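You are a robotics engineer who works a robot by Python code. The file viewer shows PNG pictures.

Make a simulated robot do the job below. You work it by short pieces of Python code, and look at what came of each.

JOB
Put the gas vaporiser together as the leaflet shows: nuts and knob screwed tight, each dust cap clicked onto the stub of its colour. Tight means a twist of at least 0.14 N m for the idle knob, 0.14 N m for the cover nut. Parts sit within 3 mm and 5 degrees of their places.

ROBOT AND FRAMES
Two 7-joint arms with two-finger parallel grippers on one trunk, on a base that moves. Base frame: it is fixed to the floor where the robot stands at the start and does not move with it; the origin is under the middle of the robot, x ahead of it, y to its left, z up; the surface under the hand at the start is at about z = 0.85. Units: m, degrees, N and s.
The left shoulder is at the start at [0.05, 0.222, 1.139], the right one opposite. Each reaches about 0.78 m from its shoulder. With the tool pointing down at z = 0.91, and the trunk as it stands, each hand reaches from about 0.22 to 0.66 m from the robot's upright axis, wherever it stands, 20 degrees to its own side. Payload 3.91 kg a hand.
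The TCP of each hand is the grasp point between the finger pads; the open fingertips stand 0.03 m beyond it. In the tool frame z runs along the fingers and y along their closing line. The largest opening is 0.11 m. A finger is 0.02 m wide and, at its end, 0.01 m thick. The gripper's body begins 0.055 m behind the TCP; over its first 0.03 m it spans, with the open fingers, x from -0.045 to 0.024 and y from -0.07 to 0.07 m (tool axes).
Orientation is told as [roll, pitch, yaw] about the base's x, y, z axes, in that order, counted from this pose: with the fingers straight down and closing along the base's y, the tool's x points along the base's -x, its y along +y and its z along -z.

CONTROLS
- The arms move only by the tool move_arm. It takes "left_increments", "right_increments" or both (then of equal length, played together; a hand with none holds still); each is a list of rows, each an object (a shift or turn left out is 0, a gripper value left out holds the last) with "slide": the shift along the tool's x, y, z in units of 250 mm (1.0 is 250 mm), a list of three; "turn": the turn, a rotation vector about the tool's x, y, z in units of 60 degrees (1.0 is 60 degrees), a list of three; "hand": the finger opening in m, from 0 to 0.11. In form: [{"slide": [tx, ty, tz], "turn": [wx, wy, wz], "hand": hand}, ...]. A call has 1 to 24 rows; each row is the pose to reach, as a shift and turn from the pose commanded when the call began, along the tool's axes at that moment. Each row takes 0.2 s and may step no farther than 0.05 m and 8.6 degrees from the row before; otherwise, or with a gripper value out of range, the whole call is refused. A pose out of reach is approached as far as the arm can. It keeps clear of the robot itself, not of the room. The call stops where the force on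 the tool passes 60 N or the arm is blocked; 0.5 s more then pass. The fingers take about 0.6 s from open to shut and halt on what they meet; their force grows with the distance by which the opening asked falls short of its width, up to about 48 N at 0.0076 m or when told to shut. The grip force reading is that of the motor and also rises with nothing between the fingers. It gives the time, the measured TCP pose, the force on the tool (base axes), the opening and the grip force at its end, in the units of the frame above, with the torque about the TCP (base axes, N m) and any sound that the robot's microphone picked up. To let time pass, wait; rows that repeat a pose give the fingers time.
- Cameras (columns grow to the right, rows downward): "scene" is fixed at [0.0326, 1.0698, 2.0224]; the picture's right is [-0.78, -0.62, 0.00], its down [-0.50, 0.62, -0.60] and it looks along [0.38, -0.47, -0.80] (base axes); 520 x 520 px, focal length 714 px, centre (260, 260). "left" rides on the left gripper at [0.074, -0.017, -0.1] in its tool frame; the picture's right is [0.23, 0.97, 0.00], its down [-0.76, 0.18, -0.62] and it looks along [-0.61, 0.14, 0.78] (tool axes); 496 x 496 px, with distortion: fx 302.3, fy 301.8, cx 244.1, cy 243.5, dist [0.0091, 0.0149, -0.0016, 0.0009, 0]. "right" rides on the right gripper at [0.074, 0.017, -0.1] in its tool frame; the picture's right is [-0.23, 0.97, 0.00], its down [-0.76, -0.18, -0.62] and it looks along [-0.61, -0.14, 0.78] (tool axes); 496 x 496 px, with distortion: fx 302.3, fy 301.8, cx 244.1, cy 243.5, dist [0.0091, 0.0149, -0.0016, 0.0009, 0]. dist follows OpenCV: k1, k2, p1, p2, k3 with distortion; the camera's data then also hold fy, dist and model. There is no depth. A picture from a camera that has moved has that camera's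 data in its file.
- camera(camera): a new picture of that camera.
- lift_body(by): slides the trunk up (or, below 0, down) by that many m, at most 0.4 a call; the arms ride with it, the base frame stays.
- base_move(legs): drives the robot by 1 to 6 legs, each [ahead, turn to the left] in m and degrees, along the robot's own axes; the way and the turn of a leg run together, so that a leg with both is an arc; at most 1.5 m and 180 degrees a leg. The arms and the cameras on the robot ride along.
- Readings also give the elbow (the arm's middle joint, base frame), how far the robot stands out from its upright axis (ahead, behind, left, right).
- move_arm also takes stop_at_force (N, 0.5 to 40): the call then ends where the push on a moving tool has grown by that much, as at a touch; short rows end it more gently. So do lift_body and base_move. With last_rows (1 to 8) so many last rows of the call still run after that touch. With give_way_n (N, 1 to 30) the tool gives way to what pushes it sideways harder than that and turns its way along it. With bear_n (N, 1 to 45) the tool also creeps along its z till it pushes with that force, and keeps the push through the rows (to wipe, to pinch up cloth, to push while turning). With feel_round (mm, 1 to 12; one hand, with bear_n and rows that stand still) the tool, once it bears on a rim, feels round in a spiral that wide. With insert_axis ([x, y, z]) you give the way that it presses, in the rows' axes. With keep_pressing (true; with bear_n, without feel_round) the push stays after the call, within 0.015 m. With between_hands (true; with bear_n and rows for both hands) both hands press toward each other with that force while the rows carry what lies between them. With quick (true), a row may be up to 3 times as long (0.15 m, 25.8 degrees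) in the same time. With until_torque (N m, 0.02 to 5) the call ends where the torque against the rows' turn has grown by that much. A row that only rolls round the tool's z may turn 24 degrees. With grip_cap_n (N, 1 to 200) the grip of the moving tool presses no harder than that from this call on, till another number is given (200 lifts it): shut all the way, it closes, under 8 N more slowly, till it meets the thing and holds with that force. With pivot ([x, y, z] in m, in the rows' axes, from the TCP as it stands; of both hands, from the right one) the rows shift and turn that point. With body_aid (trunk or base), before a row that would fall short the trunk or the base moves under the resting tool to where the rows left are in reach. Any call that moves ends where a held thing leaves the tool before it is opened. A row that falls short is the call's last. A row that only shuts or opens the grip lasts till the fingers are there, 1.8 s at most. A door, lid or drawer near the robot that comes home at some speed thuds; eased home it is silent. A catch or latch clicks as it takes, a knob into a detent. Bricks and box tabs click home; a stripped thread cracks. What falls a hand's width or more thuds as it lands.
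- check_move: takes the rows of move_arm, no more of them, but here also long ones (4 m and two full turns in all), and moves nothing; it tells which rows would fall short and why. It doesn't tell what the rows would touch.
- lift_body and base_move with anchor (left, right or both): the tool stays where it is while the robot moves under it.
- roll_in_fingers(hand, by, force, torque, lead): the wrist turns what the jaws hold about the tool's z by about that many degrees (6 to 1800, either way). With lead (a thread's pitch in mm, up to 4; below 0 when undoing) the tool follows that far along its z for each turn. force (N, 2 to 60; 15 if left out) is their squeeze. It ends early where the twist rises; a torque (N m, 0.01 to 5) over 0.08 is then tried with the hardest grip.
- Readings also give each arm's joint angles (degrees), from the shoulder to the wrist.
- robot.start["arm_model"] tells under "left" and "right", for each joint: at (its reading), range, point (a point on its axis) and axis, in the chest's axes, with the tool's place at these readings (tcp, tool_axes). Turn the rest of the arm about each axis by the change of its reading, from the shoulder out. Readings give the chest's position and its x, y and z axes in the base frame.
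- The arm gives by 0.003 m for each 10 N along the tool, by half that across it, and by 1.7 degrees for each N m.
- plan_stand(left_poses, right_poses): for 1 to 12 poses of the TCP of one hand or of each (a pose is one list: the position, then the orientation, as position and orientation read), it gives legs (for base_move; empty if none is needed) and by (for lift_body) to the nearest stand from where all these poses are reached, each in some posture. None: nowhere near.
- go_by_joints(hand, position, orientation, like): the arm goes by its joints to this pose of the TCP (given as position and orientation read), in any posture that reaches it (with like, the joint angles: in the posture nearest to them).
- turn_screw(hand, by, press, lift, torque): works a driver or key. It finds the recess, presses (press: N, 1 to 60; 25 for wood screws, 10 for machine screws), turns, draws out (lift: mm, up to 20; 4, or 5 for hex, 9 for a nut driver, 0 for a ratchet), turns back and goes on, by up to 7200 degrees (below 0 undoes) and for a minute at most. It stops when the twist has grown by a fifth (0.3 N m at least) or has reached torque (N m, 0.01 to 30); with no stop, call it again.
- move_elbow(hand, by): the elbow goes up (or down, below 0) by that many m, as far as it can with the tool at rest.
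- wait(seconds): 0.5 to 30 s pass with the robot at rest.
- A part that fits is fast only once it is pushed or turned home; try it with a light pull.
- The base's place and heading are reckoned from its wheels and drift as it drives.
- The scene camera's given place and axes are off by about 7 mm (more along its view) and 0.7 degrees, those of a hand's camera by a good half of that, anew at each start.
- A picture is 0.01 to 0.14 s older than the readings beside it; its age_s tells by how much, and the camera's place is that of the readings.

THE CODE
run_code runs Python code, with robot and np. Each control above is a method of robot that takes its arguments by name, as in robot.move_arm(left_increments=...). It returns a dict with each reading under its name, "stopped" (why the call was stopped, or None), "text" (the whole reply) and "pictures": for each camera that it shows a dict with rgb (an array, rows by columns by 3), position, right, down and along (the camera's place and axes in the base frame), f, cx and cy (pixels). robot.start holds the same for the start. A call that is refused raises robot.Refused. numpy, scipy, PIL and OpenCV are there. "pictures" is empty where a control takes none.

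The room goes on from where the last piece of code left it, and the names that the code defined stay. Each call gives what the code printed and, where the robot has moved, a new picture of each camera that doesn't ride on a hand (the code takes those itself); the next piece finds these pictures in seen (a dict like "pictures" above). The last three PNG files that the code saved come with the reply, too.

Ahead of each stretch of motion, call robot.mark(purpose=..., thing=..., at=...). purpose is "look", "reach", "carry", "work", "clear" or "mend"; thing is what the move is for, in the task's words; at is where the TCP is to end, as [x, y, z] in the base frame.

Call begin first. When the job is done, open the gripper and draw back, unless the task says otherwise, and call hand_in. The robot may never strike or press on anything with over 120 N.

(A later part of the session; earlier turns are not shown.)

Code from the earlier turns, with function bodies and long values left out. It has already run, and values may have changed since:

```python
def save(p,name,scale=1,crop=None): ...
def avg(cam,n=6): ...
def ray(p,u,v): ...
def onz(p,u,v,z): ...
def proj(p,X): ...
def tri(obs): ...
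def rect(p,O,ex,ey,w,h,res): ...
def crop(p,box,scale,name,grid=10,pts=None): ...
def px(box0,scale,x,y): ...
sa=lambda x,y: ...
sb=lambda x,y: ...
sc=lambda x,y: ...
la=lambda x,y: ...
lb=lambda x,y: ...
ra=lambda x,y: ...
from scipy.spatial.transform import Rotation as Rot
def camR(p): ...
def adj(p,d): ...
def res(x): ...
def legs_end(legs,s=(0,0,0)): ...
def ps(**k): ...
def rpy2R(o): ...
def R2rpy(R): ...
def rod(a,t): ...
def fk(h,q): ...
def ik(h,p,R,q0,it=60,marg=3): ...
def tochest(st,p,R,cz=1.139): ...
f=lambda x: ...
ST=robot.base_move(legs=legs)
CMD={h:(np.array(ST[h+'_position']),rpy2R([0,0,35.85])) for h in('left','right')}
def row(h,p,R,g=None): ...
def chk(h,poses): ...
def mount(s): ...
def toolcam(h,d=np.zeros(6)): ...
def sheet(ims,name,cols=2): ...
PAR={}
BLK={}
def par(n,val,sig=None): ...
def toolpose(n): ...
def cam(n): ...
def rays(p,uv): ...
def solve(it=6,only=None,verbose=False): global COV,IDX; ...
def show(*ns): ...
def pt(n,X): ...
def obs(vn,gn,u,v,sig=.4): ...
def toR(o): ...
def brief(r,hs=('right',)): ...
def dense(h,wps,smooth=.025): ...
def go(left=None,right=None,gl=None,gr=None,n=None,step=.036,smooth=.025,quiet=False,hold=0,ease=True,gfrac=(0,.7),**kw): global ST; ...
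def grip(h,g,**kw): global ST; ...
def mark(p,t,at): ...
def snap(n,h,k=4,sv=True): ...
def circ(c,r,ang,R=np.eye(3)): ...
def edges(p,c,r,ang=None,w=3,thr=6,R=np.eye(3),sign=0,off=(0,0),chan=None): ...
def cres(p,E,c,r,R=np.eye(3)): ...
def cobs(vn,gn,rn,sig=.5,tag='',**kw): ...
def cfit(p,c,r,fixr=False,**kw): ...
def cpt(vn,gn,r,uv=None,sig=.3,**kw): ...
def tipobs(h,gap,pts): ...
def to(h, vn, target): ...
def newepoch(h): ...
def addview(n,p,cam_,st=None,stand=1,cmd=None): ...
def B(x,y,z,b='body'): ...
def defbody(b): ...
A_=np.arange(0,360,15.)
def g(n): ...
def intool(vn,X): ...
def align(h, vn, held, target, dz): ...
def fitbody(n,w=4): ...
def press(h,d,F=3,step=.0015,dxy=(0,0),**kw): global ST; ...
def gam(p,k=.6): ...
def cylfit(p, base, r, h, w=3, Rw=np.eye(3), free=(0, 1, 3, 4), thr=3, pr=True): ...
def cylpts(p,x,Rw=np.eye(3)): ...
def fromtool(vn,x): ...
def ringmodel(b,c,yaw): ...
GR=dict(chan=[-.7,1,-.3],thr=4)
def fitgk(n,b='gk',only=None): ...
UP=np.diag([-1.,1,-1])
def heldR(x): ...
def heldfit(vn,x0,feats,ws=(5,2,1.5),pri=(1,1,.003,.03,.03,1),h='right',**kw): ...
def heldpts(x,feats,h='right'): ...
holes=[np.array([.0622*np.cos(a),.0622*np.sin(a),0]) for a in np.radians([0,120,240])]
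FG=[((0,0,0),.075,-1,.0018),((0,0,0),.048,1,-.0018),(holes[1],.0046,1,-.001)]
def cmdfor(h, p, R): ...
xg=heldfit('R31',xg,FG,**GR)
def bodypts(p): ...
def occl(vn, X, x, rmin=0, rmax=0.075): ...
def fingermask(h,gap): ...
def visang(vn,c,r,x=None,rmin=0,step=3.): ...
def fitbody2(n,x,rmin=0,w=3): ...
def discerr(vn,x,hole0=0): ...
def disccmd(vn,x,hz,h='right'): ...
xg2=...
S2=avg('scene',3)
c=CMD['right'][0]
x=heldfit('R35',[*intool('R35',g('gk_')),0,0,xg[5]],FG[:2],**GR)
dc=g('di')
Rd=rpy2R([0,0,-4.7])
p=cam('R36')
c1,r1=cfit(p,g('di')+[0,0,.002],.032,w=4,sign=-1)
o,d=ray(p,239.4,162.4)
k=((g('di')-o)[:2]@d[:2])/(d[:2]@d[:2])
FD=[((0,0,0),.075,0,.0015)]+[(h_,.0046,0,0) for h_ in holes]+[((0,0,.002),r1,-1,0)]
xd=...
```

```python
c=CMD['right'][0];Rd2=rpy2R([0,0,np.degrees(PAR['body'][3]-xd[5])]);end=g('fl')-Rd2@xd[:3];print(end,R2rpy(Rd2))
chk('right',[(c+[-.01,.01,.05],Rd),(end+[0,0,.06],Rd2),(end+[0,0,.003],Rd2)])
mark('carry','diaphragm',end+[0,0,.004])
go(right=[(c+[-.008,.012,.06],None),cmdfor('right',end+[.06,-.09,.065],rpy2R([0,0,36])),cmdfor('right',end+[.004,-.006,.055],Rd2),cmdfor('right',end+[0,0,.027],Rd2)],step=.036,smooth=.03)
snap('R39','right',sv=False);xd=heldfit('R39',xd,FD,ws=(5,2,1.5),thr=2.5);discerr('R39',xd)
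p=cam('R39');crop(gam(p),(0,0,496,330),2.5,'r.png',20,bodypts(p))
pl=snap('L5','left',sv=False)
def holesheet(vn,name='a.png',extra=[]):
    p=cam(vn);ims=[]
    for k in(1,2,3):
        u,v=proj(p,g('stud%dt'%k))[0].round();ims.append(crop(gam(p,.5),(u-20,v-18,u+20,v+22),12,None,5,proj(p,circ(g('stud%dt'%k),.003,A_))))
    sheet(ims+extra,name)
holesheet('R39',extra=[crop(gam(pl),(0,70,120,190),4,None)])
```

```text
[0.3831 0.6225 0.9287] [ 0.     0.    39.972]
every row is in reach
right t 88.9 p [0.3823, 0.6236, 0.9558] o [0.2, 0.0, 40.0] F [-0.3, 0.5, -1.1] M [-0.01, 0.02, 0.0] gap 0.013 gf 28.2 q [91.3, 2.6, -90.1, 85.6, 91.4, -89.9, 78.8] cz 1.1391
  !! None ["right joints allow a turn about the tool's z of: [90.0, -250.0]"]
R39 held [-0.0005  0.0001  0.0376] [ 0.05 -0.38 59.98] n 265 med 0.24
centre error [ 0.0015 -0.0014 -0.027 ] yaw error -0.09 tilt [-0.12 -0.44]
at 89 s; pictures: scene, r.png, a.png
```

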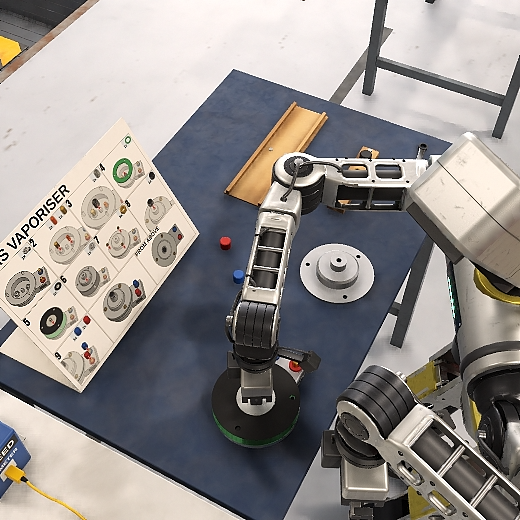

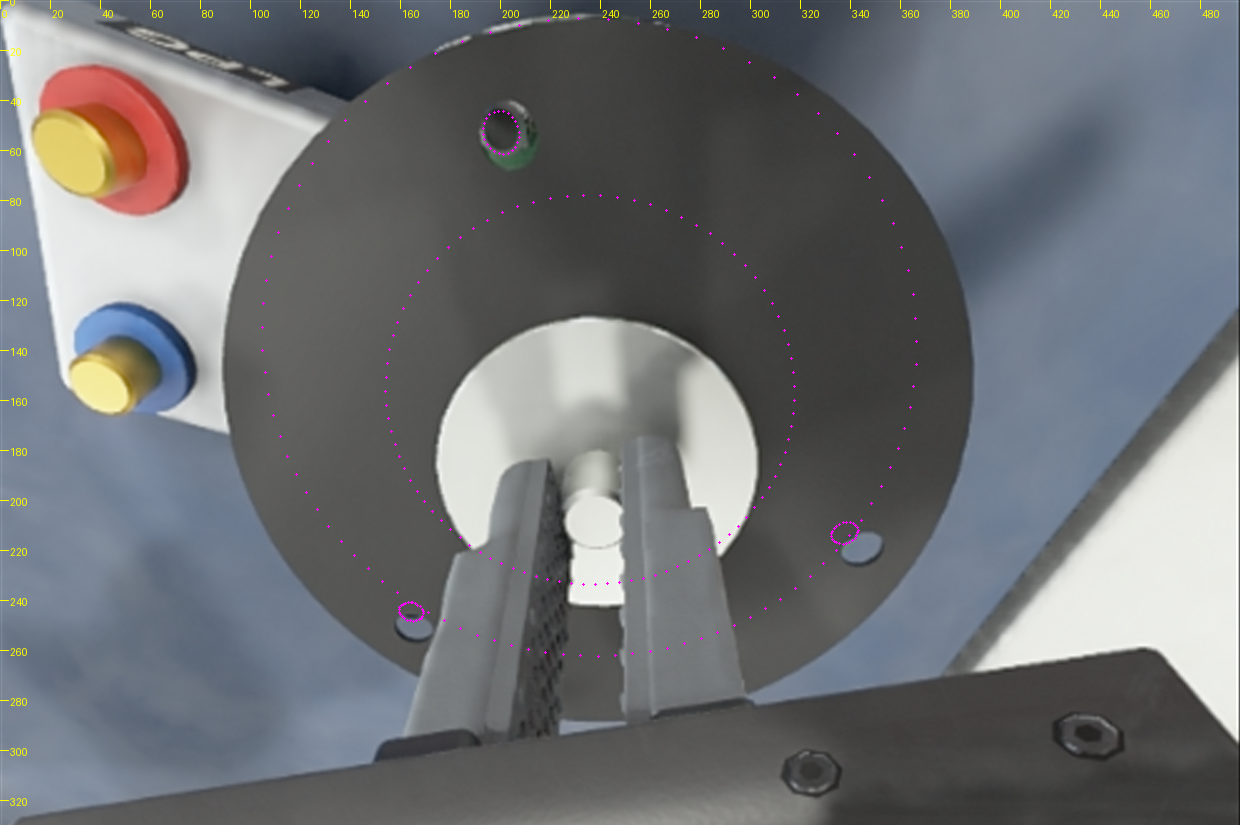

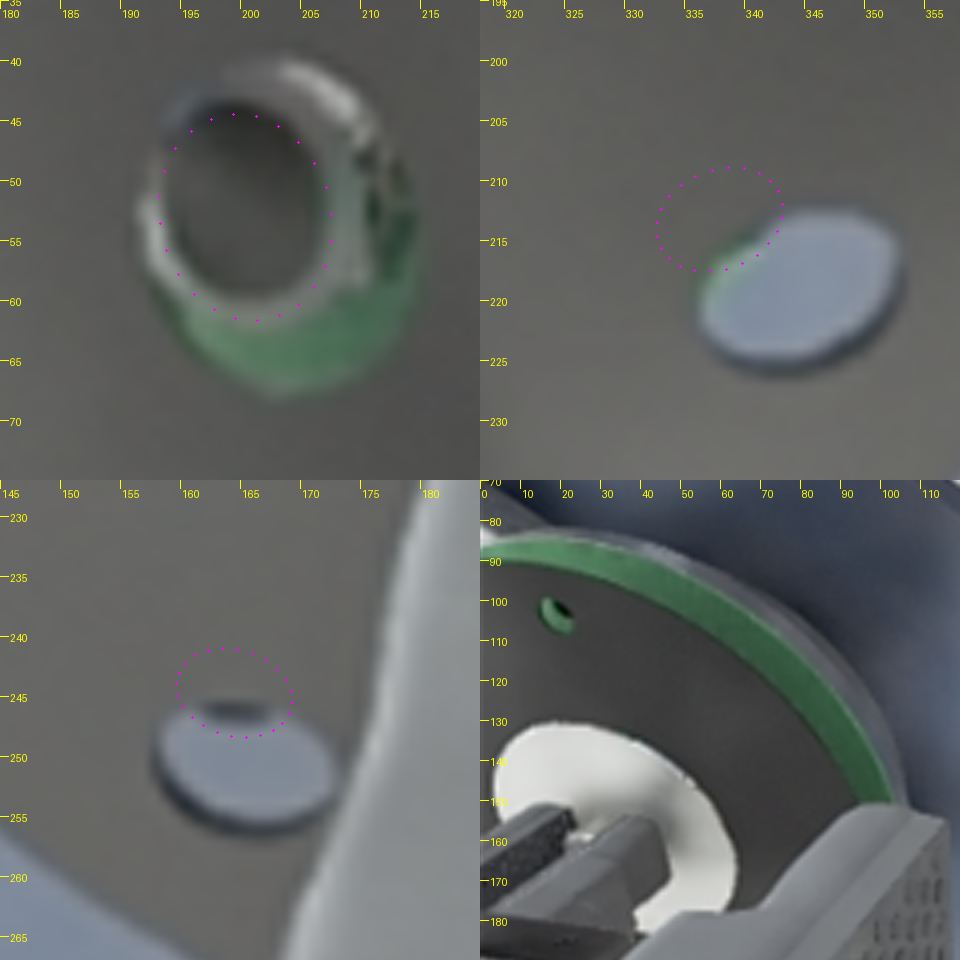

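```python
obs('R39','stud1t',200.2,51.7,.3)
cpt('R39','rstub',.0062,(28,61),w=2,thr=4);cpt('R39','bstub',.0062,(40,156),w=2,thr=4)
solve(5,verbose=True);show('body','stub','stud')
go(right=[disccmd('R39',xd,.0225)],n=2)
snap('R40','right',sv=False)
def fitstubs(n,w=5):
    cpt(n,'rstub',.0062,w=w,thr=4);cpt(n,'bstub',.0062,w=w,thr=4);solve(4,only=['v_'+n])
fitstubs('R40',3);discerr('R40',xd);holesheet('R40',extra=[crop(cam('R40'),(0,20,160,180),3,None,20,proj(cam('R40'),np.vstack([circ(g('rstub'),.0062,A_),circ(g('bstub'),.0062,A_)])))])
```

```text
cfit [0.3785 0.5136 0.8958] r 0.00693 n 39 med 0.13
cfit [0.4245 0.5206 0.8958] r 0.00599 n 44 med 0.11
  bad ('L0', 'post') 2.1
  bad ('L0', 'fl', 'rout', '') 2.2
  bad ('R7', 'fl', 'rin', '') 2.4
  bad ('R12', 'spring') 2.7
  bad ('R17', 'fl', 'rin', '') 2.0
  bad ('R18', 'fl', 'rout', '') 2.8
  bad ('R32', 'fl', 'rout', '') 2.4
  bad ('R39', 'bstub') 3.8
body [0.3834 0.6227 0.8913 1.7438] +- [0.0002 0.0003 0.0004 0.0015]
stub [0.107  0.0231 0.0046] +- [0.0002 0.0001 0.0004]
stud [0.0621 0.0197] +- [0.0001 0.0002]
centre error [ 0.0008 -0.0017 -0.0268] yaw error -0.06 tilt [-0.13 -0.41]
right t 89.7 p [0.3832, 0.6222, 0.9518] o [0.2, 0.0, 39.9] F [-0.3, -0.7, -1.7] M [0.0, 0.0, 0.03] gap 0.013 gf 28.2 q [90.9, 3.2, -90.4, 86.1, 90.9, -89.5, 78.8] cz 1.139
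  !! None ["right joints allow a turn about the tool's z of: [90.0, -250.0]"]
cfit [0.3789 0.5128 0.8959] r 0.00702 n 46 med 0.10
cfit [0.4252 0.52   0.8959] r 0.00598 n 46 med 0.10
centre error [-0.0007  0.0004 -0.0226] yaw error -0.03 tilt [-0.15 -0.45]
at 90 s; pictures: scene, a.png
```

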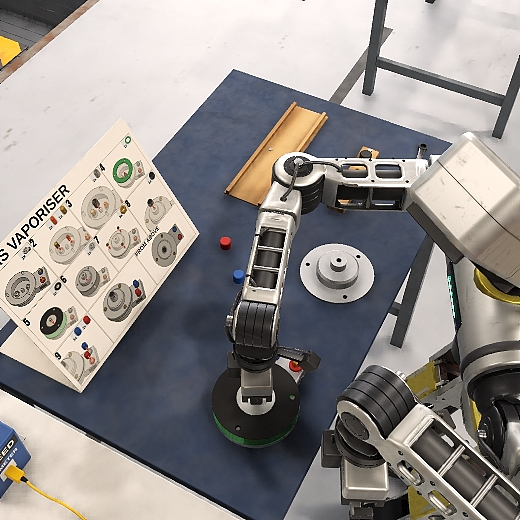

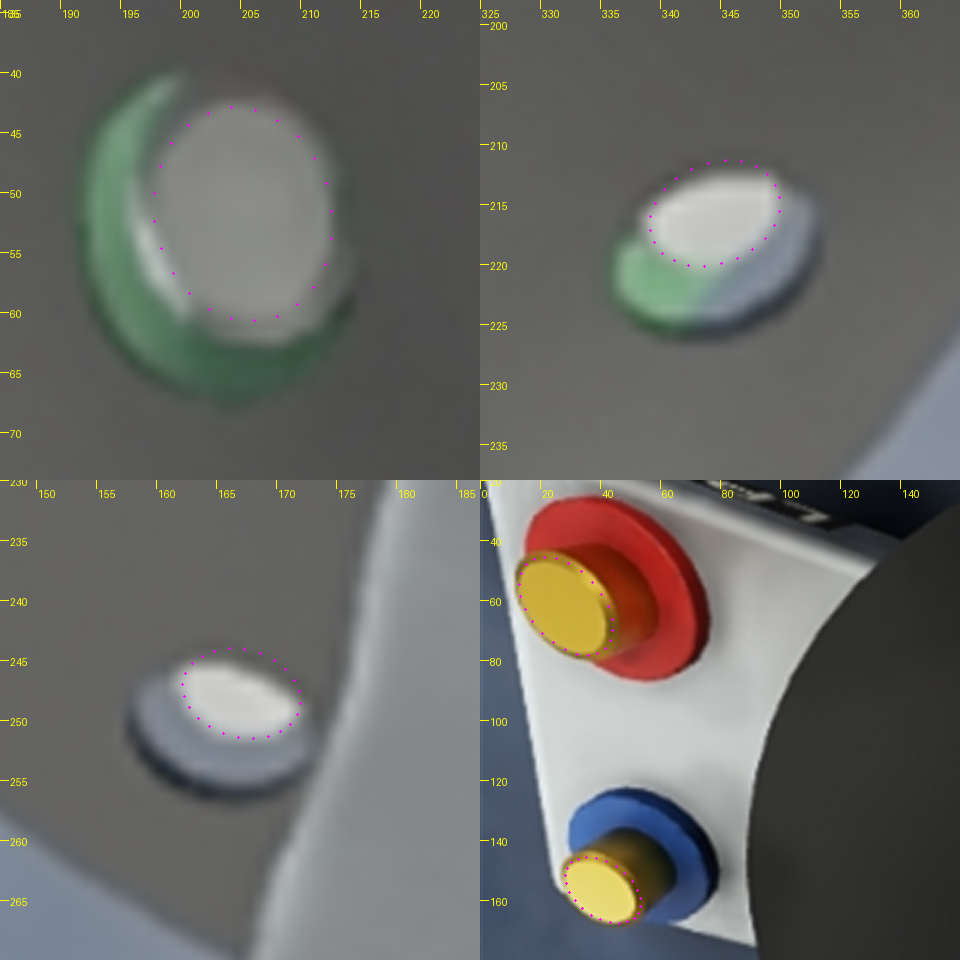

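```python
press('right',.0195,F=3,dxy=(-.0005,.0003),step=.0015)
snap('R41','right',sv=False);xd2=heldfit('R41',xd,FD,ws=(5,2,1.5),thr=2.5);fitstubs('R41',4);discerr('R41',xd2)
crop(gam(cam('R41')),(0,0,496,330),2.5,'r.png',20);
```

```text
right t 92.6 p [0.3849, 0.6223, 0.9331] o [0.1, 0.0, 39.9] F [0.2, 0.1, 0.5] M [-0.08, -0.06, -0.05] gap 0.013 gf 27.7 q [89.0, 3.1, -91.8, 86.1, 89.1, -88.0, 78.9] cz 1.1391
  !! None ["right joints allow a turn about the tool's z of: [90.0, -250.0]"]
R41 held [-0.0004  0.0001  0.0374] [ 0.08 -0.48 59.93] n 253 med 0.23
cfit [0.3802 0.5114 0.8959] r 0.00753 n 19 med 0.47
cfit [0.4267 0.5209 0.8959] r 0.00594 n 47 med 0.07
centre error [-0.001   0.0002 -0.0035] yaw error 0.07 tilt [-0.24 -0.4 ]
at 93 s; pictures: scene, r.png
```

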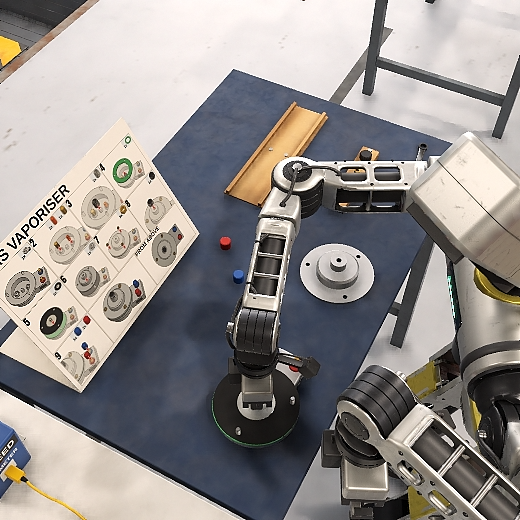

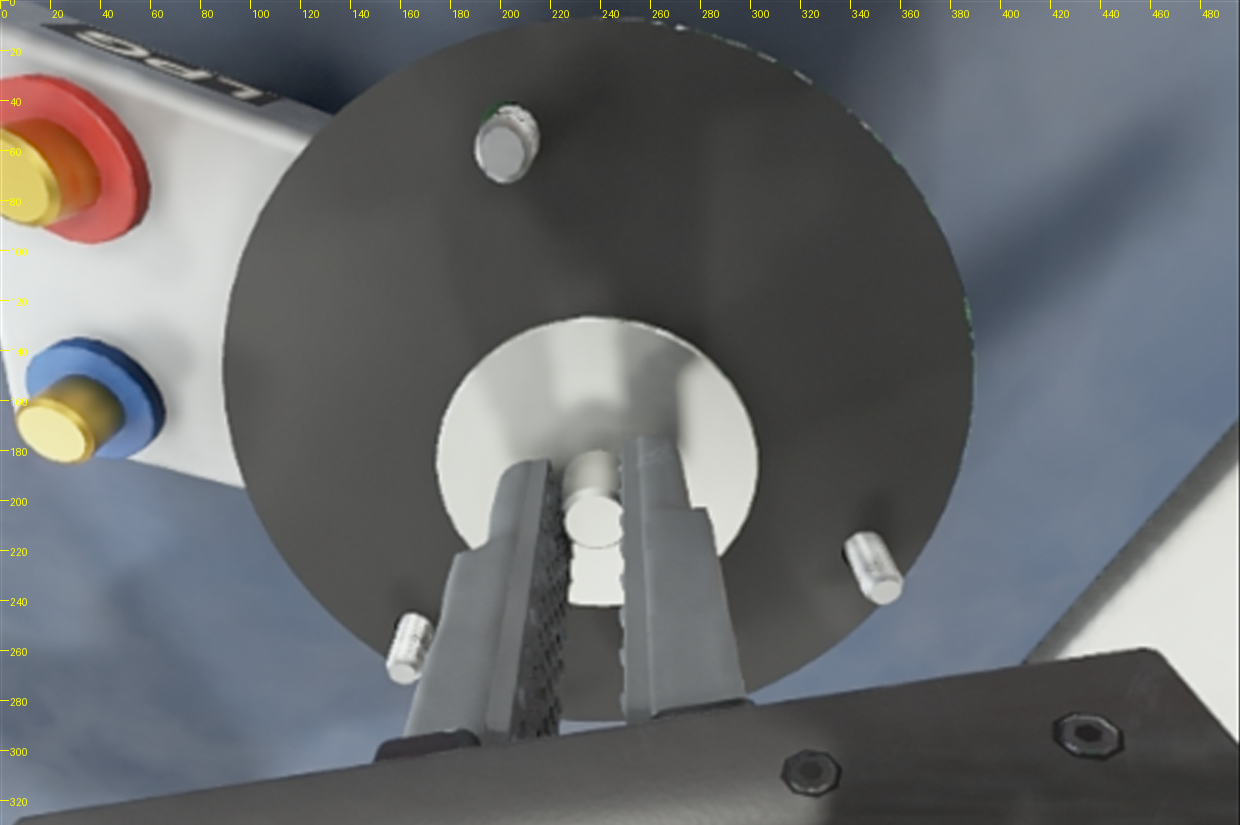

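```python
BLK.pop(('R41','rstub'));obs('R41','stud1t',201.6,60.4,.4);obs('R41','stud2t',354.2,236.3,.5);obs('R41','stud3t',161,268.7,.5);solve(4);show('body','stud','covA','covB','covC','covT')
c=CMD['right'][0];Rc=rpy2R([0,10,19.5]);ct=PAR['covT'].copy()
pre=ct+[0,0,.04]-Rc@[0,0,.019]
r=robot.check_move(right_increments=[row('right',c+[0,0,.05],Rd2),row('right',pre+[0,.04,.025],Rc),row('right',pre,Rc),row('right',pre-[0,0,.04],Rc)]);print(r['text'])
assert r['text'].startswith('every row')
mark('clear','diaphragm',c+[0,0,.04])
grip('right',.03)
go(right=[(c+[0,0,.04],None)],n=2,quiet=True)
snap('R42','right',sv=False);x=heldfit('R42',[*intool('R42',g('fl')+[0,0,.004]),0,0,xd[5]],[FD[0],FD[4]],ws=(5,2,1.5),thr=2.5);discerr('R42',x)
crop(cam('R42'),(0,0,496,330),2.5,'b.png',20,bodypts(cam('R42')))
mark('reach','cover',pre-[0,0,.04])
go(right=[(c+[.01,-.05,.055],None),cmdfor('right',pre+[0,.03,.025],Rc),cmdfor('right',pre,Rc)],gr=.056,smooth=.04)
snap('R43','right');
```

```text
body [0.3834 0.6227 0.8914 1.7422] +- [0.0002 0.0002 0.0004 0.0014]
stud [0.0621 0.0195] +- [0.0001 0.0002]
covA [0.4374 0.216  0.8567] +- [0.0008 0.0008 0.0017]
covB [0.4018 0.3173 0.8563] +- [0.0006 0.0007 0.0014]
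covC [0.5073 0.2975 0.8565] +- [0.0009 0.0008 0.0015]
covT [0.4492 0.2767 0.8951] +- [0.0007 0.0008 0.0014]
every row is in reach
right t 93.1 p [0.3832, 0.6226, 0.9323] o [0.0, 0.1, 39.8] F [-0.2, 0.9, 0.1] M [0.0, 0.02, 0.01] gap 0.03 gf 0.1 q [88.9, 3.0, -91.9, 86.0, 89.1, -88.0, 78.9] cz 1.139
  !! None ['left_mean force: [-0.29, -0.26, 0.25]', 'right_mean force: [0.11, 0.19, 0.54]', "right joints allow a turn about the tool's z of: [90.0, -250.0]"]
R42 held [-0.0005  0.0014  0.075 ] [ 0.05 -0.5  59.98] n 214 med 0.12
centre error [-0.0003  0.0008 -0.005 ] yaw error -0.01 tilt [-0.18 -0.36]
right t 97.2 p [0.4527, 0.2774, 0.9537] o [0.0, 9.9, 19.6] F [0.4, 0.5, -0.2] M [0.01, -0.02, 0.0] gap 0.0559 gf 0.1 q [86.0, 77.2, -85.5, 139.1, 99.6, -93.0, 78.5] cz 1.1401
  !! None ["right joints allow a turn about the tool's z of: [90.0, -250.0]"]
at 97 s; pictures: scene, b.png, r.png
```

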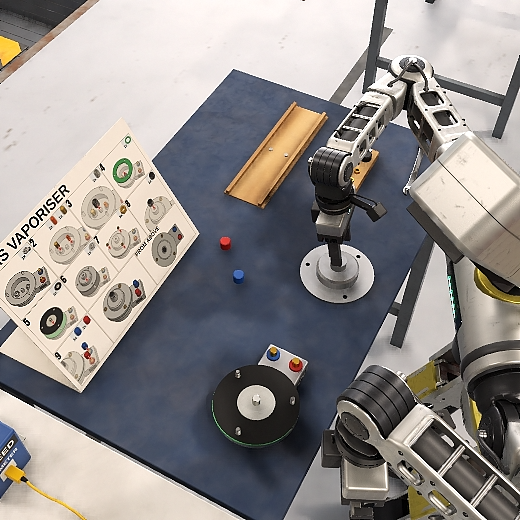

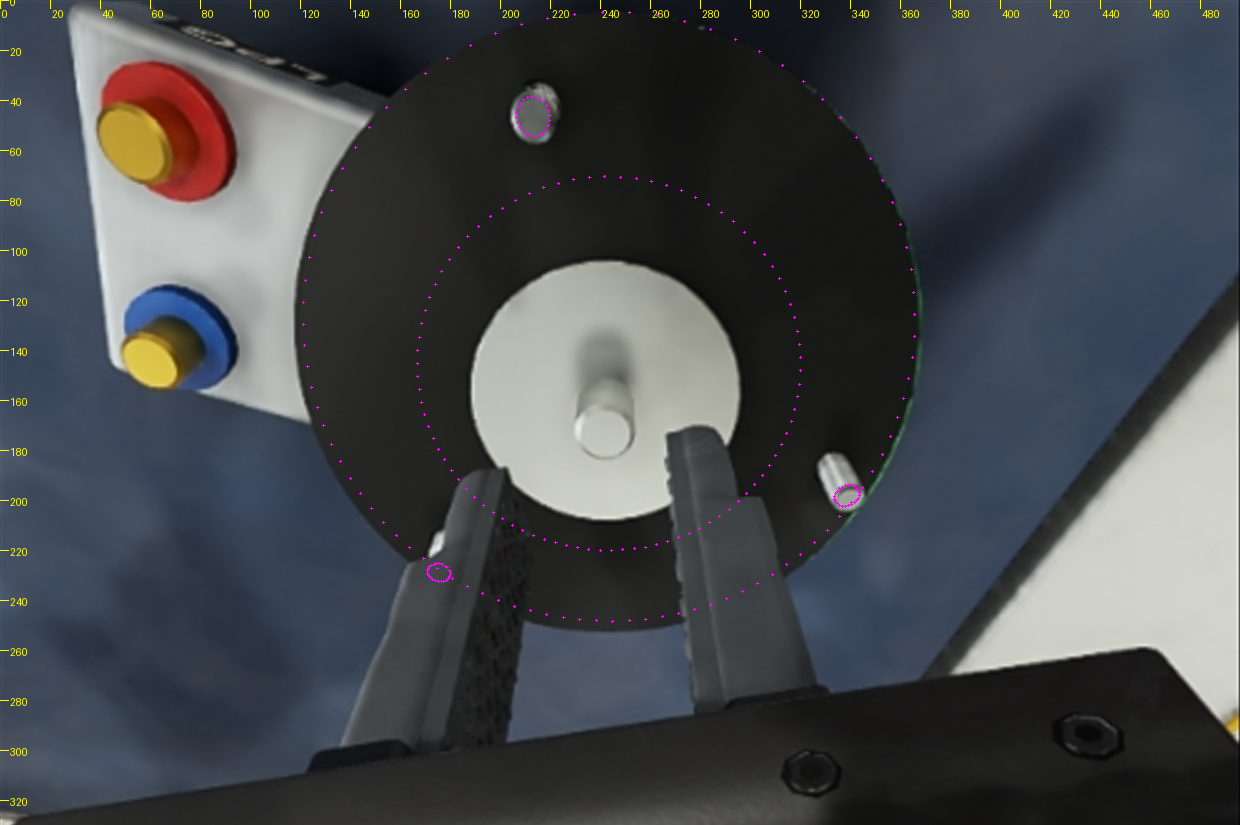

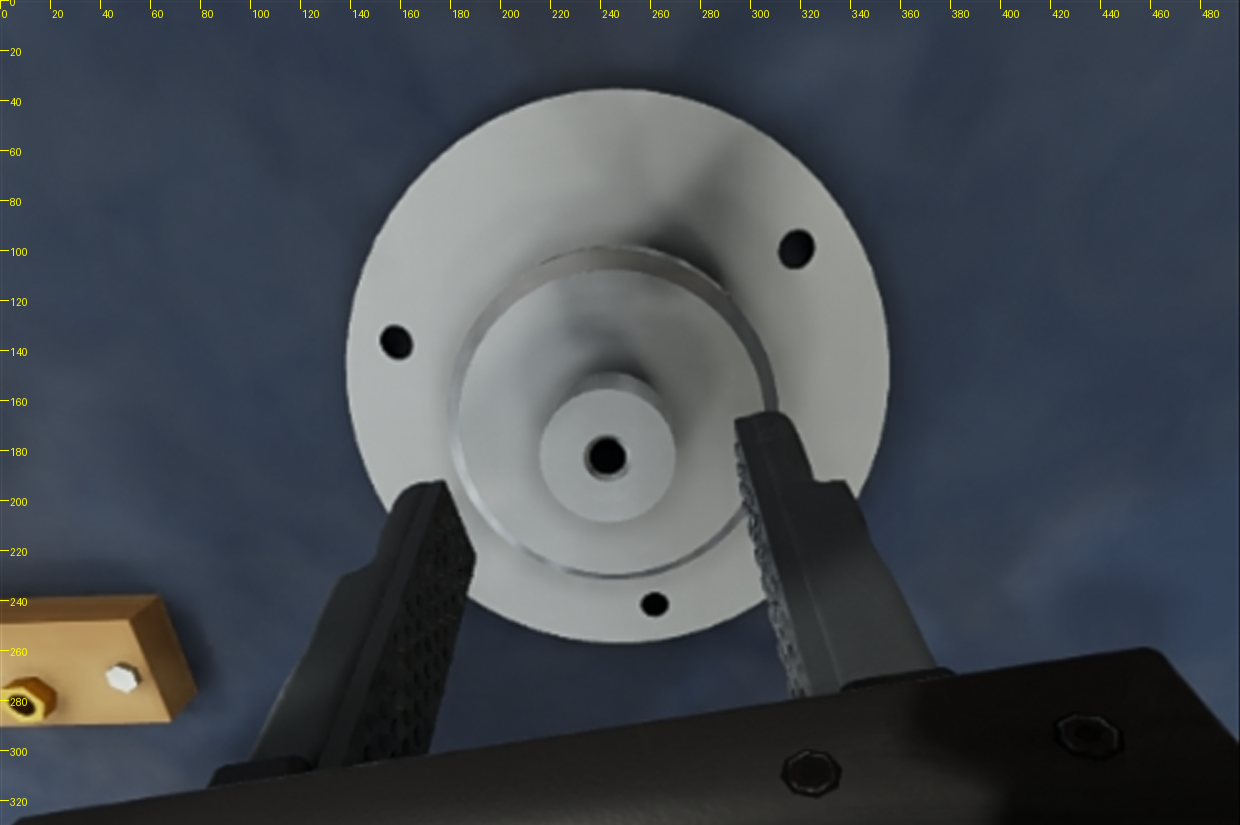

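```python
fitstubs('R42',3);obs('R42','stud1t',213.2,46.6,.4);obs('R42','stud2t',339.3,199.3,.5)
for k,uv in dict(covA=(158.5,136.8),covB=(318.7,99.6),covC=(261.8,241.7)).items(): cpt('R43',k,.0046,uv,w=2,sign=1)
cpt('R43','covT',.016,(243,182.4),w=2,thr=2);obs('R43','scr1',49,271,.6);obs('R43','nut1',9.3,282.5,.7)
solve(6);show('covA','covB','covC','covT','nut1','scr1')
cc=(PAR['covA']+PAR['covB']+PAR['covC'])/3;p=cam('R43')
cd,rd=cfit(p,cc+[0,0,.022],.04,w=3,thr=3)
for z in(.02,.022,.024): print(z,np.linalg.norm((onz(p,245,148.8,cc[2]+z)-cc)[:2]))
def held0(vn,c,yaw):
    t,R=toolpose(vn);e=Rot.from_matrix(UP.T@R.T@rod([0,0,1],yaw)).as_euler('zyx');return np.r_[intool(vn,c),e[::-1]]
FC=[((0,0,0),.075,-1,0)]+[(h_,.0046,1,0) for h_ in holes]
cy=np.arctan2(*(PAR['covC']-cc)[1::-1]);print(held0('R43',cc,cy));xc=heldfit('R43',held0('R43',cc,cy),FC,ws=(3,1.5))
go(right=[(align('right','R43',np.array([.001,0,.0195]),PAR['covT'],0),None)],gr=.046,n=5)
snap('R44','right',sv=False);xc=heldfit('R44',held0('R44',cc,cy),FC,ws=(4,2,1.5));print(intool('R44',PAR['covT']))
if abs(xc[1])<.0015:
    grip('right',0,grip_cap_n=200)
    snap('R45','right',sv=False);xc=heldfit('R45',xc,FC,ws=(4,2,1.5))
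crop(avg('right',2),(0,0,496,330),2.5,'r.png',20,heldpts(xc,FC));
```

```text
cfit [0.3791 0.5132 0.8969] r 0.00701 n 45 med 0.11
cfit [0.4252 0.5203 0.8969] r 0.00605 n 46 med 0.20
cfit [0.4379 0.2163 0.8567] r 0.00441 n 48 med 0.08
cfit [0.4024 0.3174 0.8563] r 0.00448 n 48 med 0.03
cfit [0.5078 0.2977 0.8565] r 0.00438 n 48 med 0.10
cfit [0.4498 0.2771 0.8951] r 0.01609 n 48 med 0.09
covA [0.4375 0.2163 0.8568] +- [0.0005 0.0005 0.0011]
covB [0.402  0.3175 0.8563] +- [0.0004 0.0004 0.001 ]
covC [0.5073 0.2977 0.8567] +- [0.0007 0.0004 0.0012]
covT [0.4494 0.2771 0.8949] +- [0.0005 0.0004 0.0011]
nut1 [0.5643 0.0986 0.875 ] +- [0.0009 0.0009 0.0012]
scr1 [0.5516 0.1302 0.8713] +- [0.0009 0.0008 0.0012]
cfit [0.449  0.2772 0.8786] r 0.03890 n 44 med 0.08
0.02 0.015591665120652038
0.022 0.01600267088758742
0.024 0.01641391840221808
[-0.0136  0.0007  0.0961 -0.0013 -0.1741 -0.004 ]
R43 held [-0.0137  0.0006  0.0962] [  0.   -10.09  -0.2 ] n 199 med 0.12
right t 98.5 p [0.4529, 0.2786, 0.9143] o [0.0, 9.9, 19.6] F [-0.4, -0.4, -0.3] M [-0.02, 0.0, 0.02] gap 0.0459 gf 0.1 q [80.2, 76.7, -89.2, 138.0, 91.7, -87.9, 77.3] cz 1.1401
  !! None ["right joints allow a turn about the tool's z of: [90.0, -250.0]"]
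R44 held [-0.0048  0.0008  0.0588] [  0.15 -10.09  -0.22] n 197 med 0.16
[ 0.0008 -0.0002  0.0192]
right t 99.3 p [0.4528, 0.2786, 0.9145] o [0.0, 9.9, 19.7] F [0.3, 0.0, -0.3] M [0.05, 0.02, 0.04] gap 0.0302 gf 47.8 q [80.2, 76.7, -89.2, 138.1, 91.7, -87.9, 77.2] cz 1.1401
  !! None ['left_mean force: [0.13, 0.26, 0.05]', 'right_mean force: [-0.03, 0.09, 0.32]', "right joints allow a turn about the tool's z of: [90.0, -250.0]"]
R45 held [-0.0049  0.0001  0.0581] [  0.03 -10.02  -0.38] n 198 med 0.14
at 99 s; pictures: scene, r.png
```

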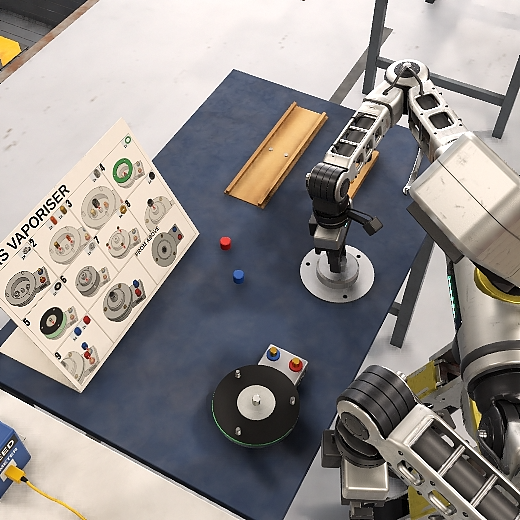

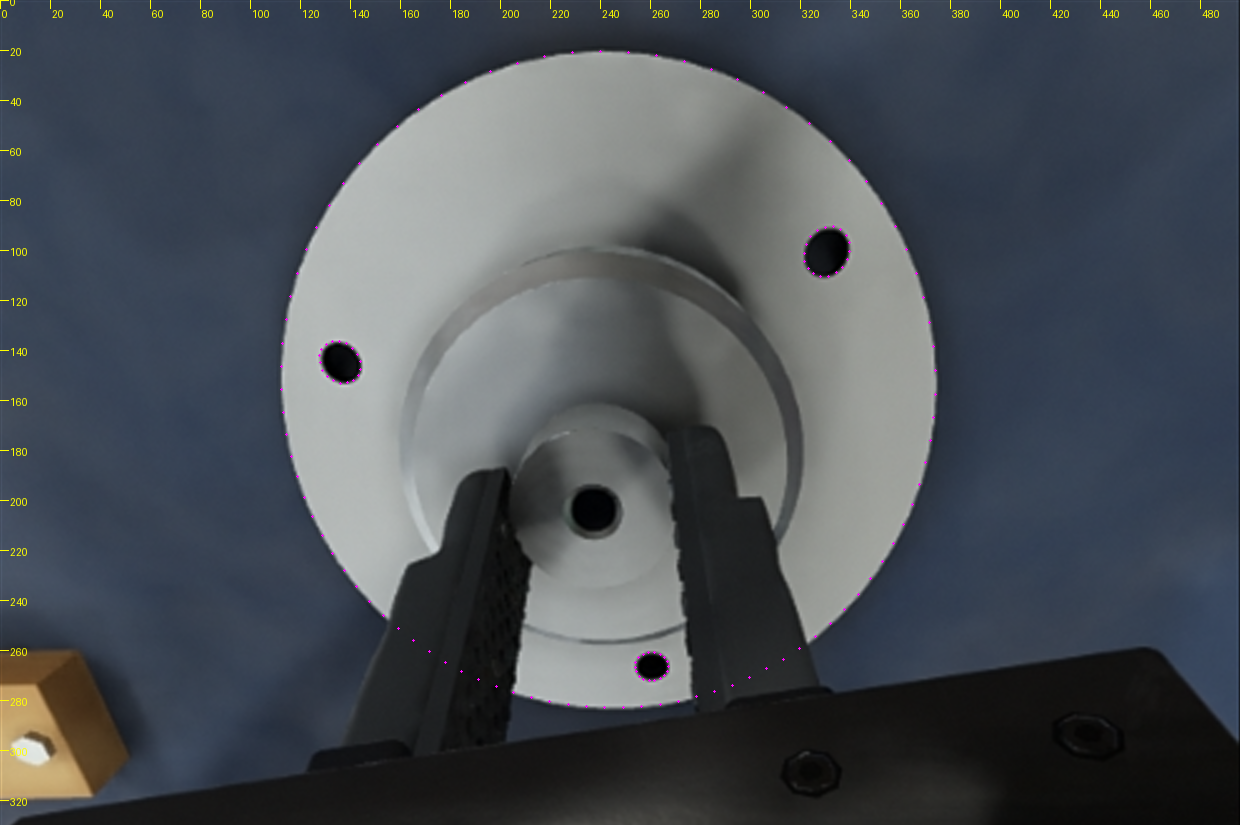

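```python
c=CMD['right'][0];Rc2=rod([0,0,1],PAR['body'][3])@heldR(xc).T;end=g('fl')-Rc2@xc[:3];print(end,R2rpy(Rc2))
w=[(c+[0,.015,.06],rod([0,0,1],.04)@CMD['right'][1]),cmdfor('right',end+[.03,-.15,.066],rod([0,0,1],-.45)@Rc2),cmdfor('right',end+[.001,-.005,.06],Rc2),cmdfor('right',end+[0,0,.033],Rc2)]
r=robot.check_move(right_increments=[row('right',*x) for x in w]);print(r['text']);assert r['text'].startswith('every row')
mark('carry','cover',end+[0,0,.01])
go(right=w,step=.032,smooth=.03)
snap('R46','right',sv=False);xc=heldfit('R46',xc,FC,ws=(5,2,1.5));discerr('R46',xc)
fitstubs('R46',4);discerr('R46',xc)
p=cam('R46');crop(p,(0,0,496,330),2.5,'r.png',20,np.vstack([bodypts(p),proj(p,np.vstack([circ(g('rstub'),.0062,A_),circ(g('bstub'),.0062,A_)]))]));holesheet('R46')
```

```text
[0.3826 0.628  0.9494] [ -0.0323  10.0158 100.1774]
every row is in reach
right t 103.7 p [0.3819, 0.6296, 0.9809] o [0.1, 9.8, 100.0] F [0.1, 0.3, -2.7] M [-0.03, -0.05, 0.01] gap 0.0294 gf 47.9 q [95.1, -4.8, -90.6, 73.7, 97.7, -99.9, 14.6] cz 1.1399
  !! None ["right joints allow a turn about the tool's z of: [160.0, -180.0]"]
R46 held [-0.0048  0.0002  0.0585] [-0.2  -9.87 -1.63] n 115 med 0.08
centre error [ 0.0011 -0.0016 -0.0314] yaw error 1.36 tilt [-0.07 -0.02]
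Traceback (most recent call last):
  File "code15", line 36, in cfit
    x=least_squares(lambda x:cres(p,E,np.r_[x[:2],c[2]],x[2]),np.r_[c[:2],r],loss='cauchy',f_scale=.4,x_scale=.001).x;c[:2]=x[:2];r=x[2]
      ~~~~~~~~~~~~~^^^^^^^^^^^^^^^^^^^^^^^^^^^^^^^^^^^^^^^^^^^^^^^^^^^^^^^^^^^^^^^^^^^^^^^^^^^^^^^^^^^^^^^^^^^^^^^^
  File "code15", line 36, in <lambda>
    x=least_squares(lambda x:cres(p,E,np.r_[x[:2],c[2]],x[2]),np.r_[c[:2],r],loss='cauchy',f_scale=.4,x_scale=.001).x;c[:2]=x[:2];r=x[2]
                             ~~~~^^^^^^^^^^^^^^^^^^^^^^^^^^^^
  File "code15", line 23, in cres
    d=rays(p,E)@R;o=(np.array(p['position'])-c[:3])@R;t=-o[2]/d[:,2];X=o+d*t[:,None]
      ~~~~^^^^^
  File "code12", line 29, in rays
    K=np.array([[p['f'],0,p['cx']],[0,p['fy'],p['cy']],[0,0,1]]);xy=cv2.undistortPoints(uv[:,None,:].copy(),K,np.array(p['dist'],float))[:,0]
                                                                    ~~~~~~~~~~~~~~~~~~~^^^^^^^^^^^^^^^^^^^^^^^^^^^^^^^^^^^^^^^^^^^^^^^^^
cv2.error: OpenCV(4.12.0) /io/opencv/modules/calib3d/src/undistort.dispatch.cpp:347: error: (-215:Assertion failed) CV_IS_MAT(_src) && CV_IS_MAT(_dst) && (_src->rows == 1 || _src->cols == 1) && (_dst->rows == 1 || _dst->cols == 1) && _src->cols + _src->rows - 1 == _dst->rows + _dst->cols - 1 && (CV_MAT_TYPE(_src->type) == CV_32FC2 || CV_MAT_TYPE(_src->type) == CV_64FC2) && (CV_MAT_TYPE(_dst->type) == CV_32FC2 || CV_MAT_TYPE(_dst->type) == CV_64FC2) in function 'cvUndistortPointsInternal'
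at 104 s; pictures: scene
```

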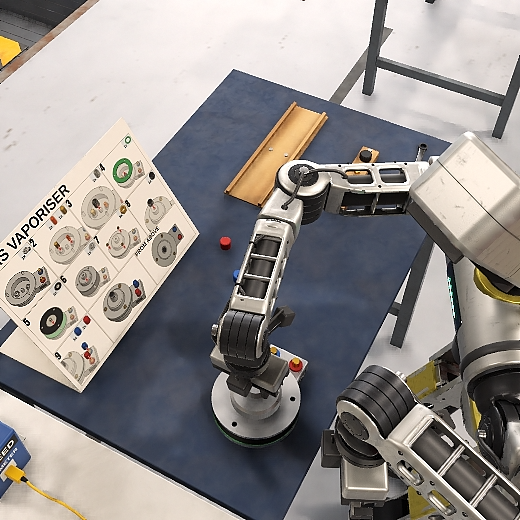

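```python
p=cam('R46');crop(p,(0,0,496,330),2.5,'r.png',20,np.vstack([bodypts(p),heldpts(xc,FC)]));holesheet('R46')
pl=snap('L6','left',sv=False);S2=avg('scene',3)
sheet([crop(gam(pl),(0,60,130,200),5,None),crop(S2,(200,340,320,460),5.5,None)],'b.png')
```

```text
at 104 s; pictures: r.png, a.png, b.png
```

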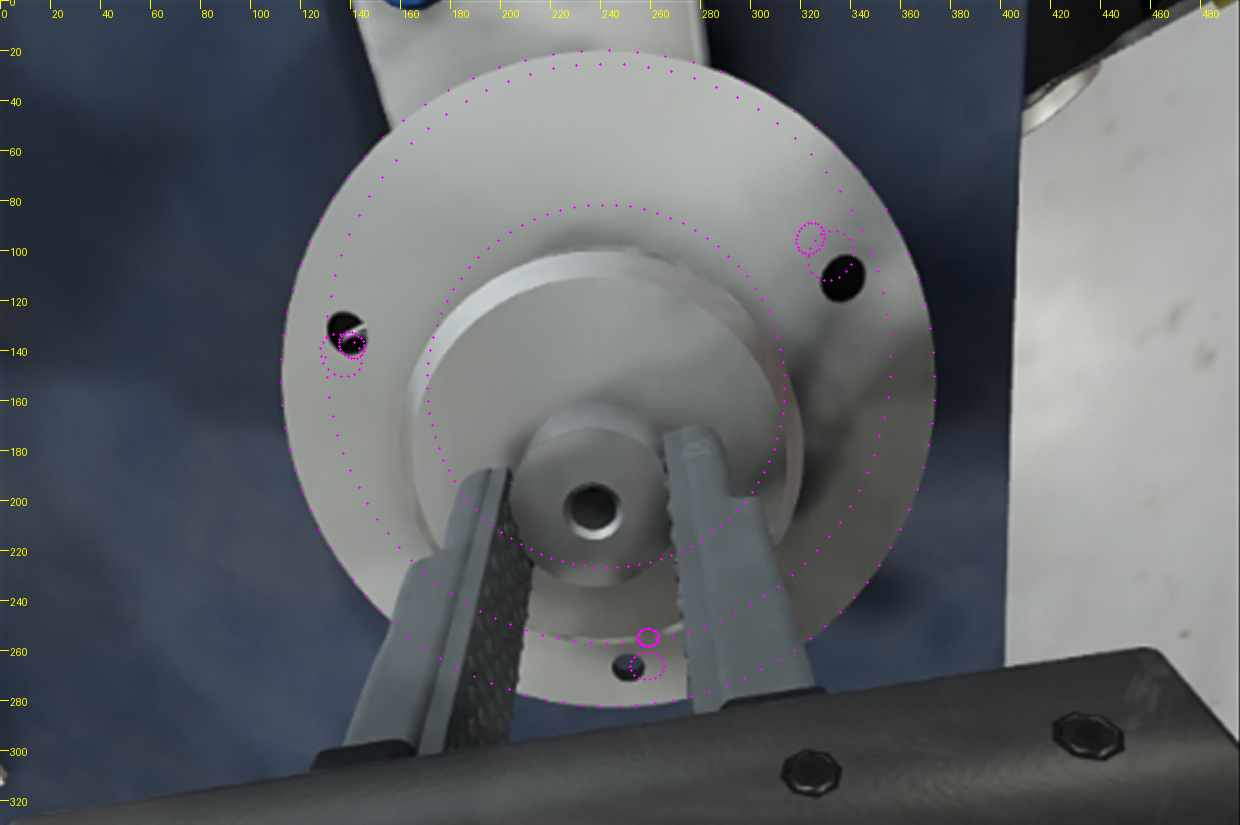

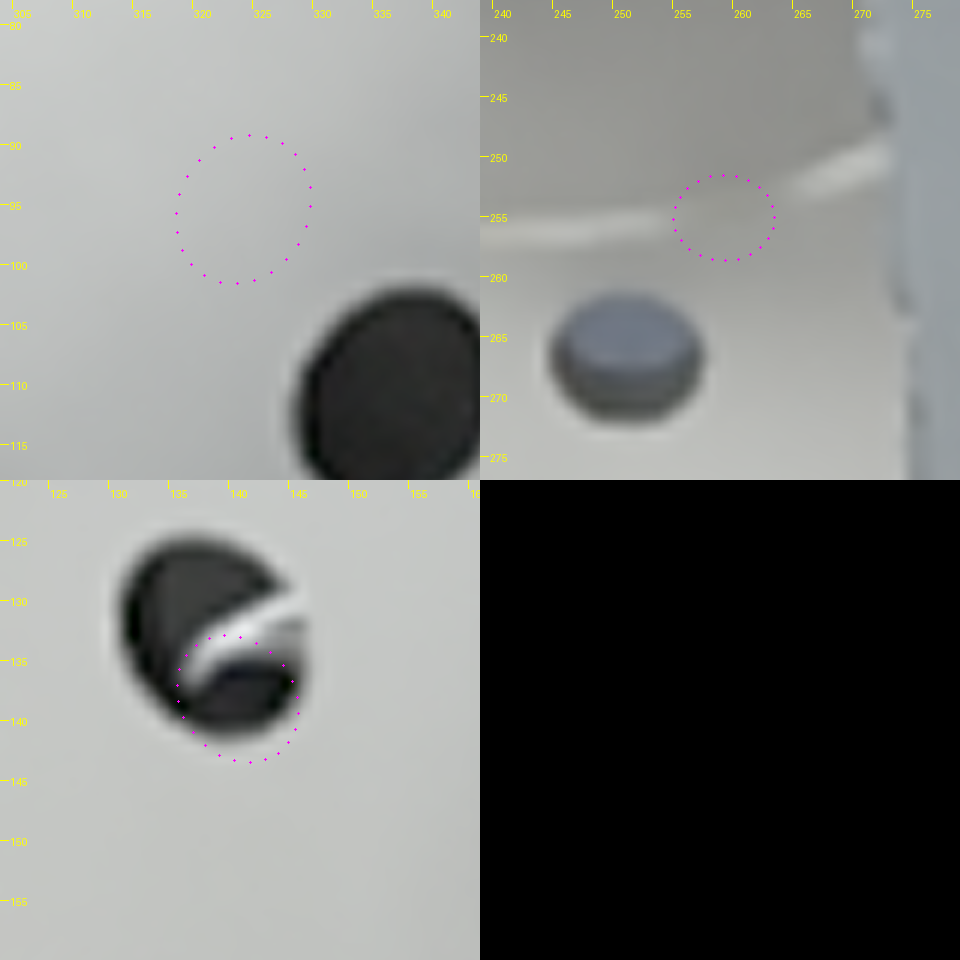

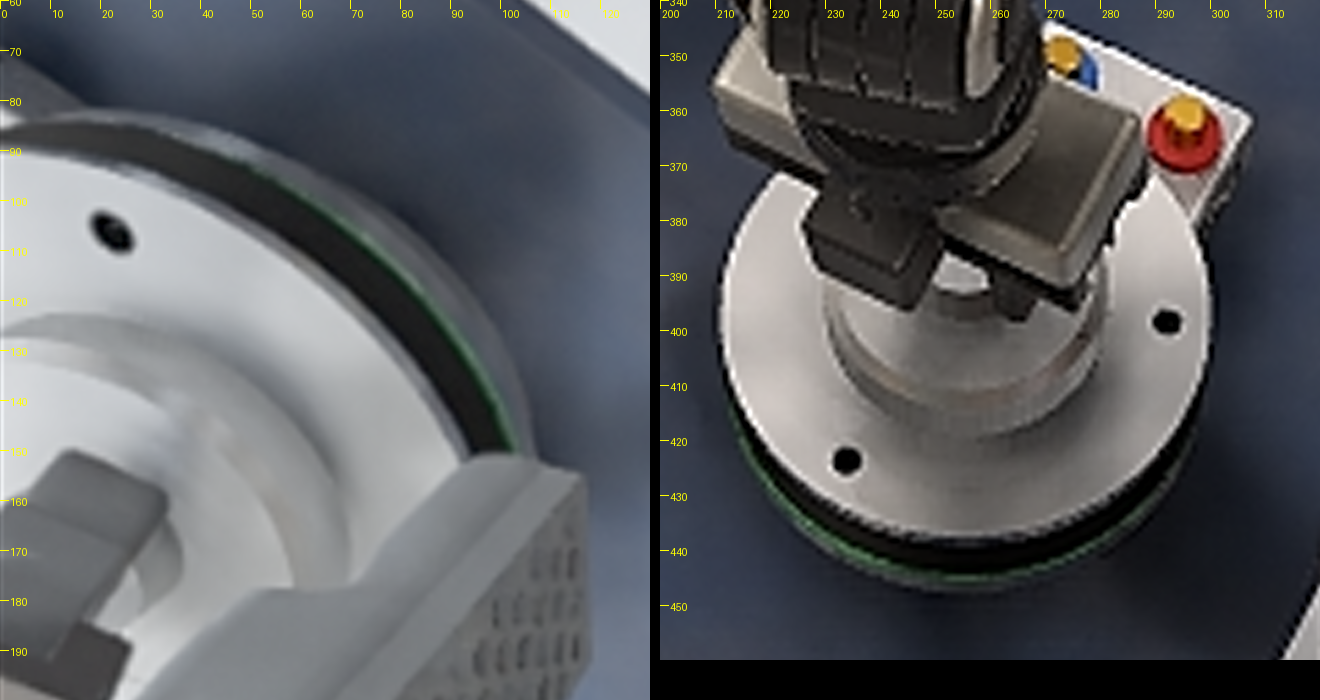

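```python
x0=xc.copy();x0[5]=np.radians(-7);xc=heldfit('R46',x0,FC,ws=(5,2,1.5))
go(right=[disccmd('R46',xc,.0275)],n=3)
snap('R47','right',sv=False);xc=heldfit('R47',xc,FC,ws=(4,2,1.5));discerr('R47',xc);holesheet('R47')
```

```text
R46 held [-0.0048  0.0001  0.0585] [ 0.02 -9.93 -6.44] n 198 med 0.12
centre error [ 0.001  -0.0016 -0.0313] yaw error 6.21 tilt [ 0.14 -0.05]
right t 104.6 p [0.3833, 0.6272, 0.9794] o [0.0, 10.0, 106.3] F [-0.2, 0.8, -1.4] M [0.05, 0.01, -0.01] gap 0.0294 gf 47.8 q [94.8, -4.5, -90.9, 75.1, 96.5, -99.9, 9.2] cz 1.1399
  !! None ["right joints allow a turn about the tool's z of: [160.0, -180.0]"]
R47 held [-0.0048  0.0001  0.0585] [ 0.07 -9.95 -6.41] n 193 med 0.12
centre error [-0.0011  0.001  -0.0292] yaw error -0.11 tilt [0.08 0.13]
at 105 s; pictures: scene, a.png
```

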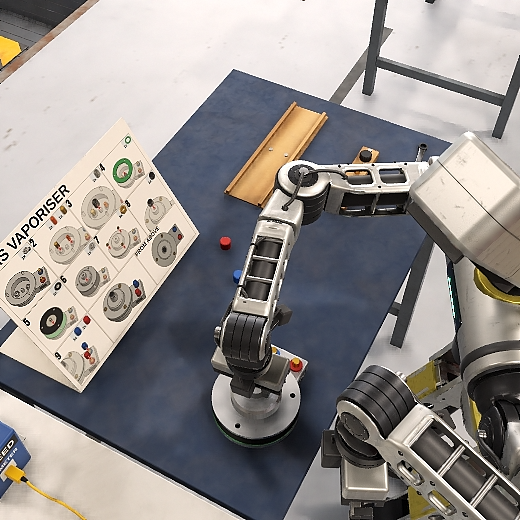

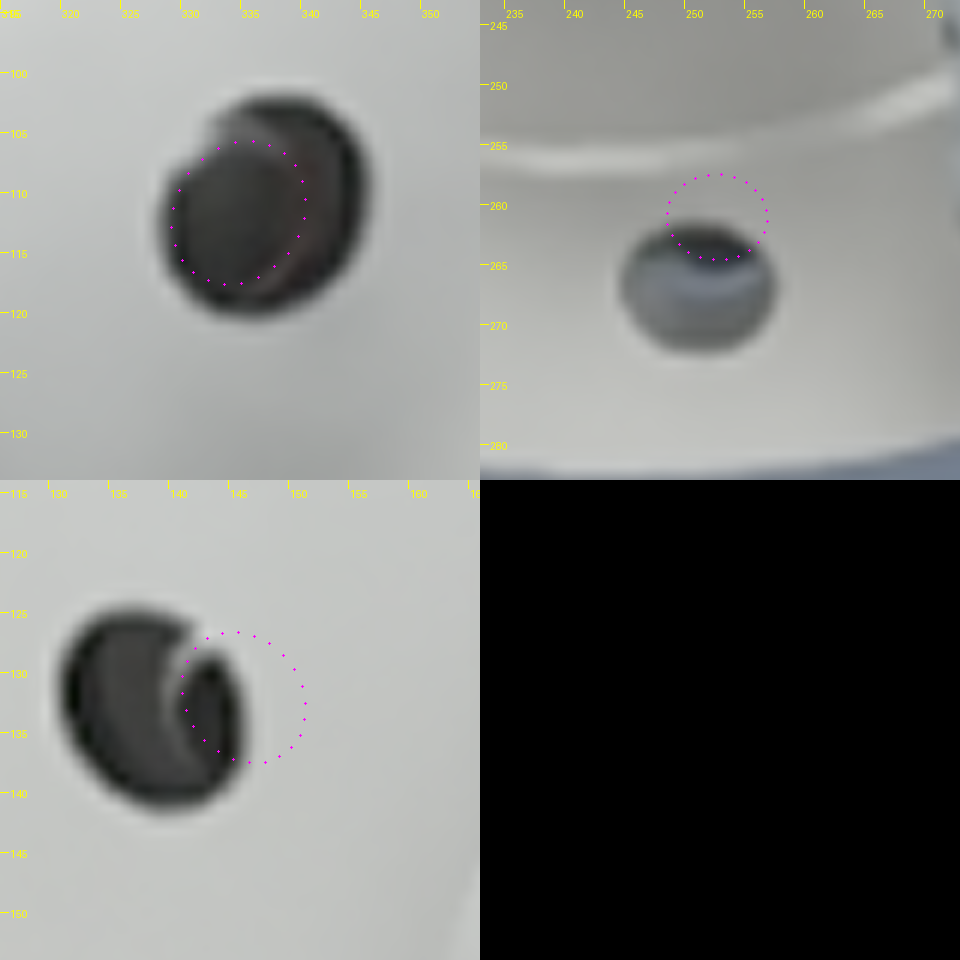

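```python
p=cam('R47')
for k,d in((1,(-.5,.3)),(2,(-.2,.5)),(3,(0,.8))): obs('R47','stud%dt'%k,*(proj(p,g('stud%dt'%k))[0]+d),.5)
solve(4,only=['v_R47']);d,_=discerr('R47',xc)
press('right',.0195,F=4,dxy=d[:2]*.85,step=.0014)
snap('R48','right',sv=False);xc=heldfit('R48',xc,FC,ws=(4,2,1.5));discerr('R48',xc);holesheet('R48')
crop(cam('R48'),(0,0,496,330),2.5,'r.png',20);
```

```text
centre error [-0.001   0.0013 -0.0291] yaw error -0.11 tilt [0.07 0.11]
right t 107.6 p [0.3826, 0.6272, 0.961] o [0.0, 10.0, 106.2] F [1.6, -0.3, -0.5] M [0.08, 0.17, 0.01] gap 0.0294 gf 48.4 q [92.9, -4.8, -92.0, 74.8, 95.0, -98.4, 9.2] cz 1.1399
  !! None ["right joints allow a turn about the tool's z of: [160.0, -180.0]"]
R48 held [-0.0047  0.0001  0.0585] [  0.1  -10.1   -6.44] n 158 med 0.11
centre error [-0.0003  0.0005 -0.0108] yaw error 0.01 tilt [ 0.13 -0.04]
at 108 s; pictures: scene, a.png, r.png
```

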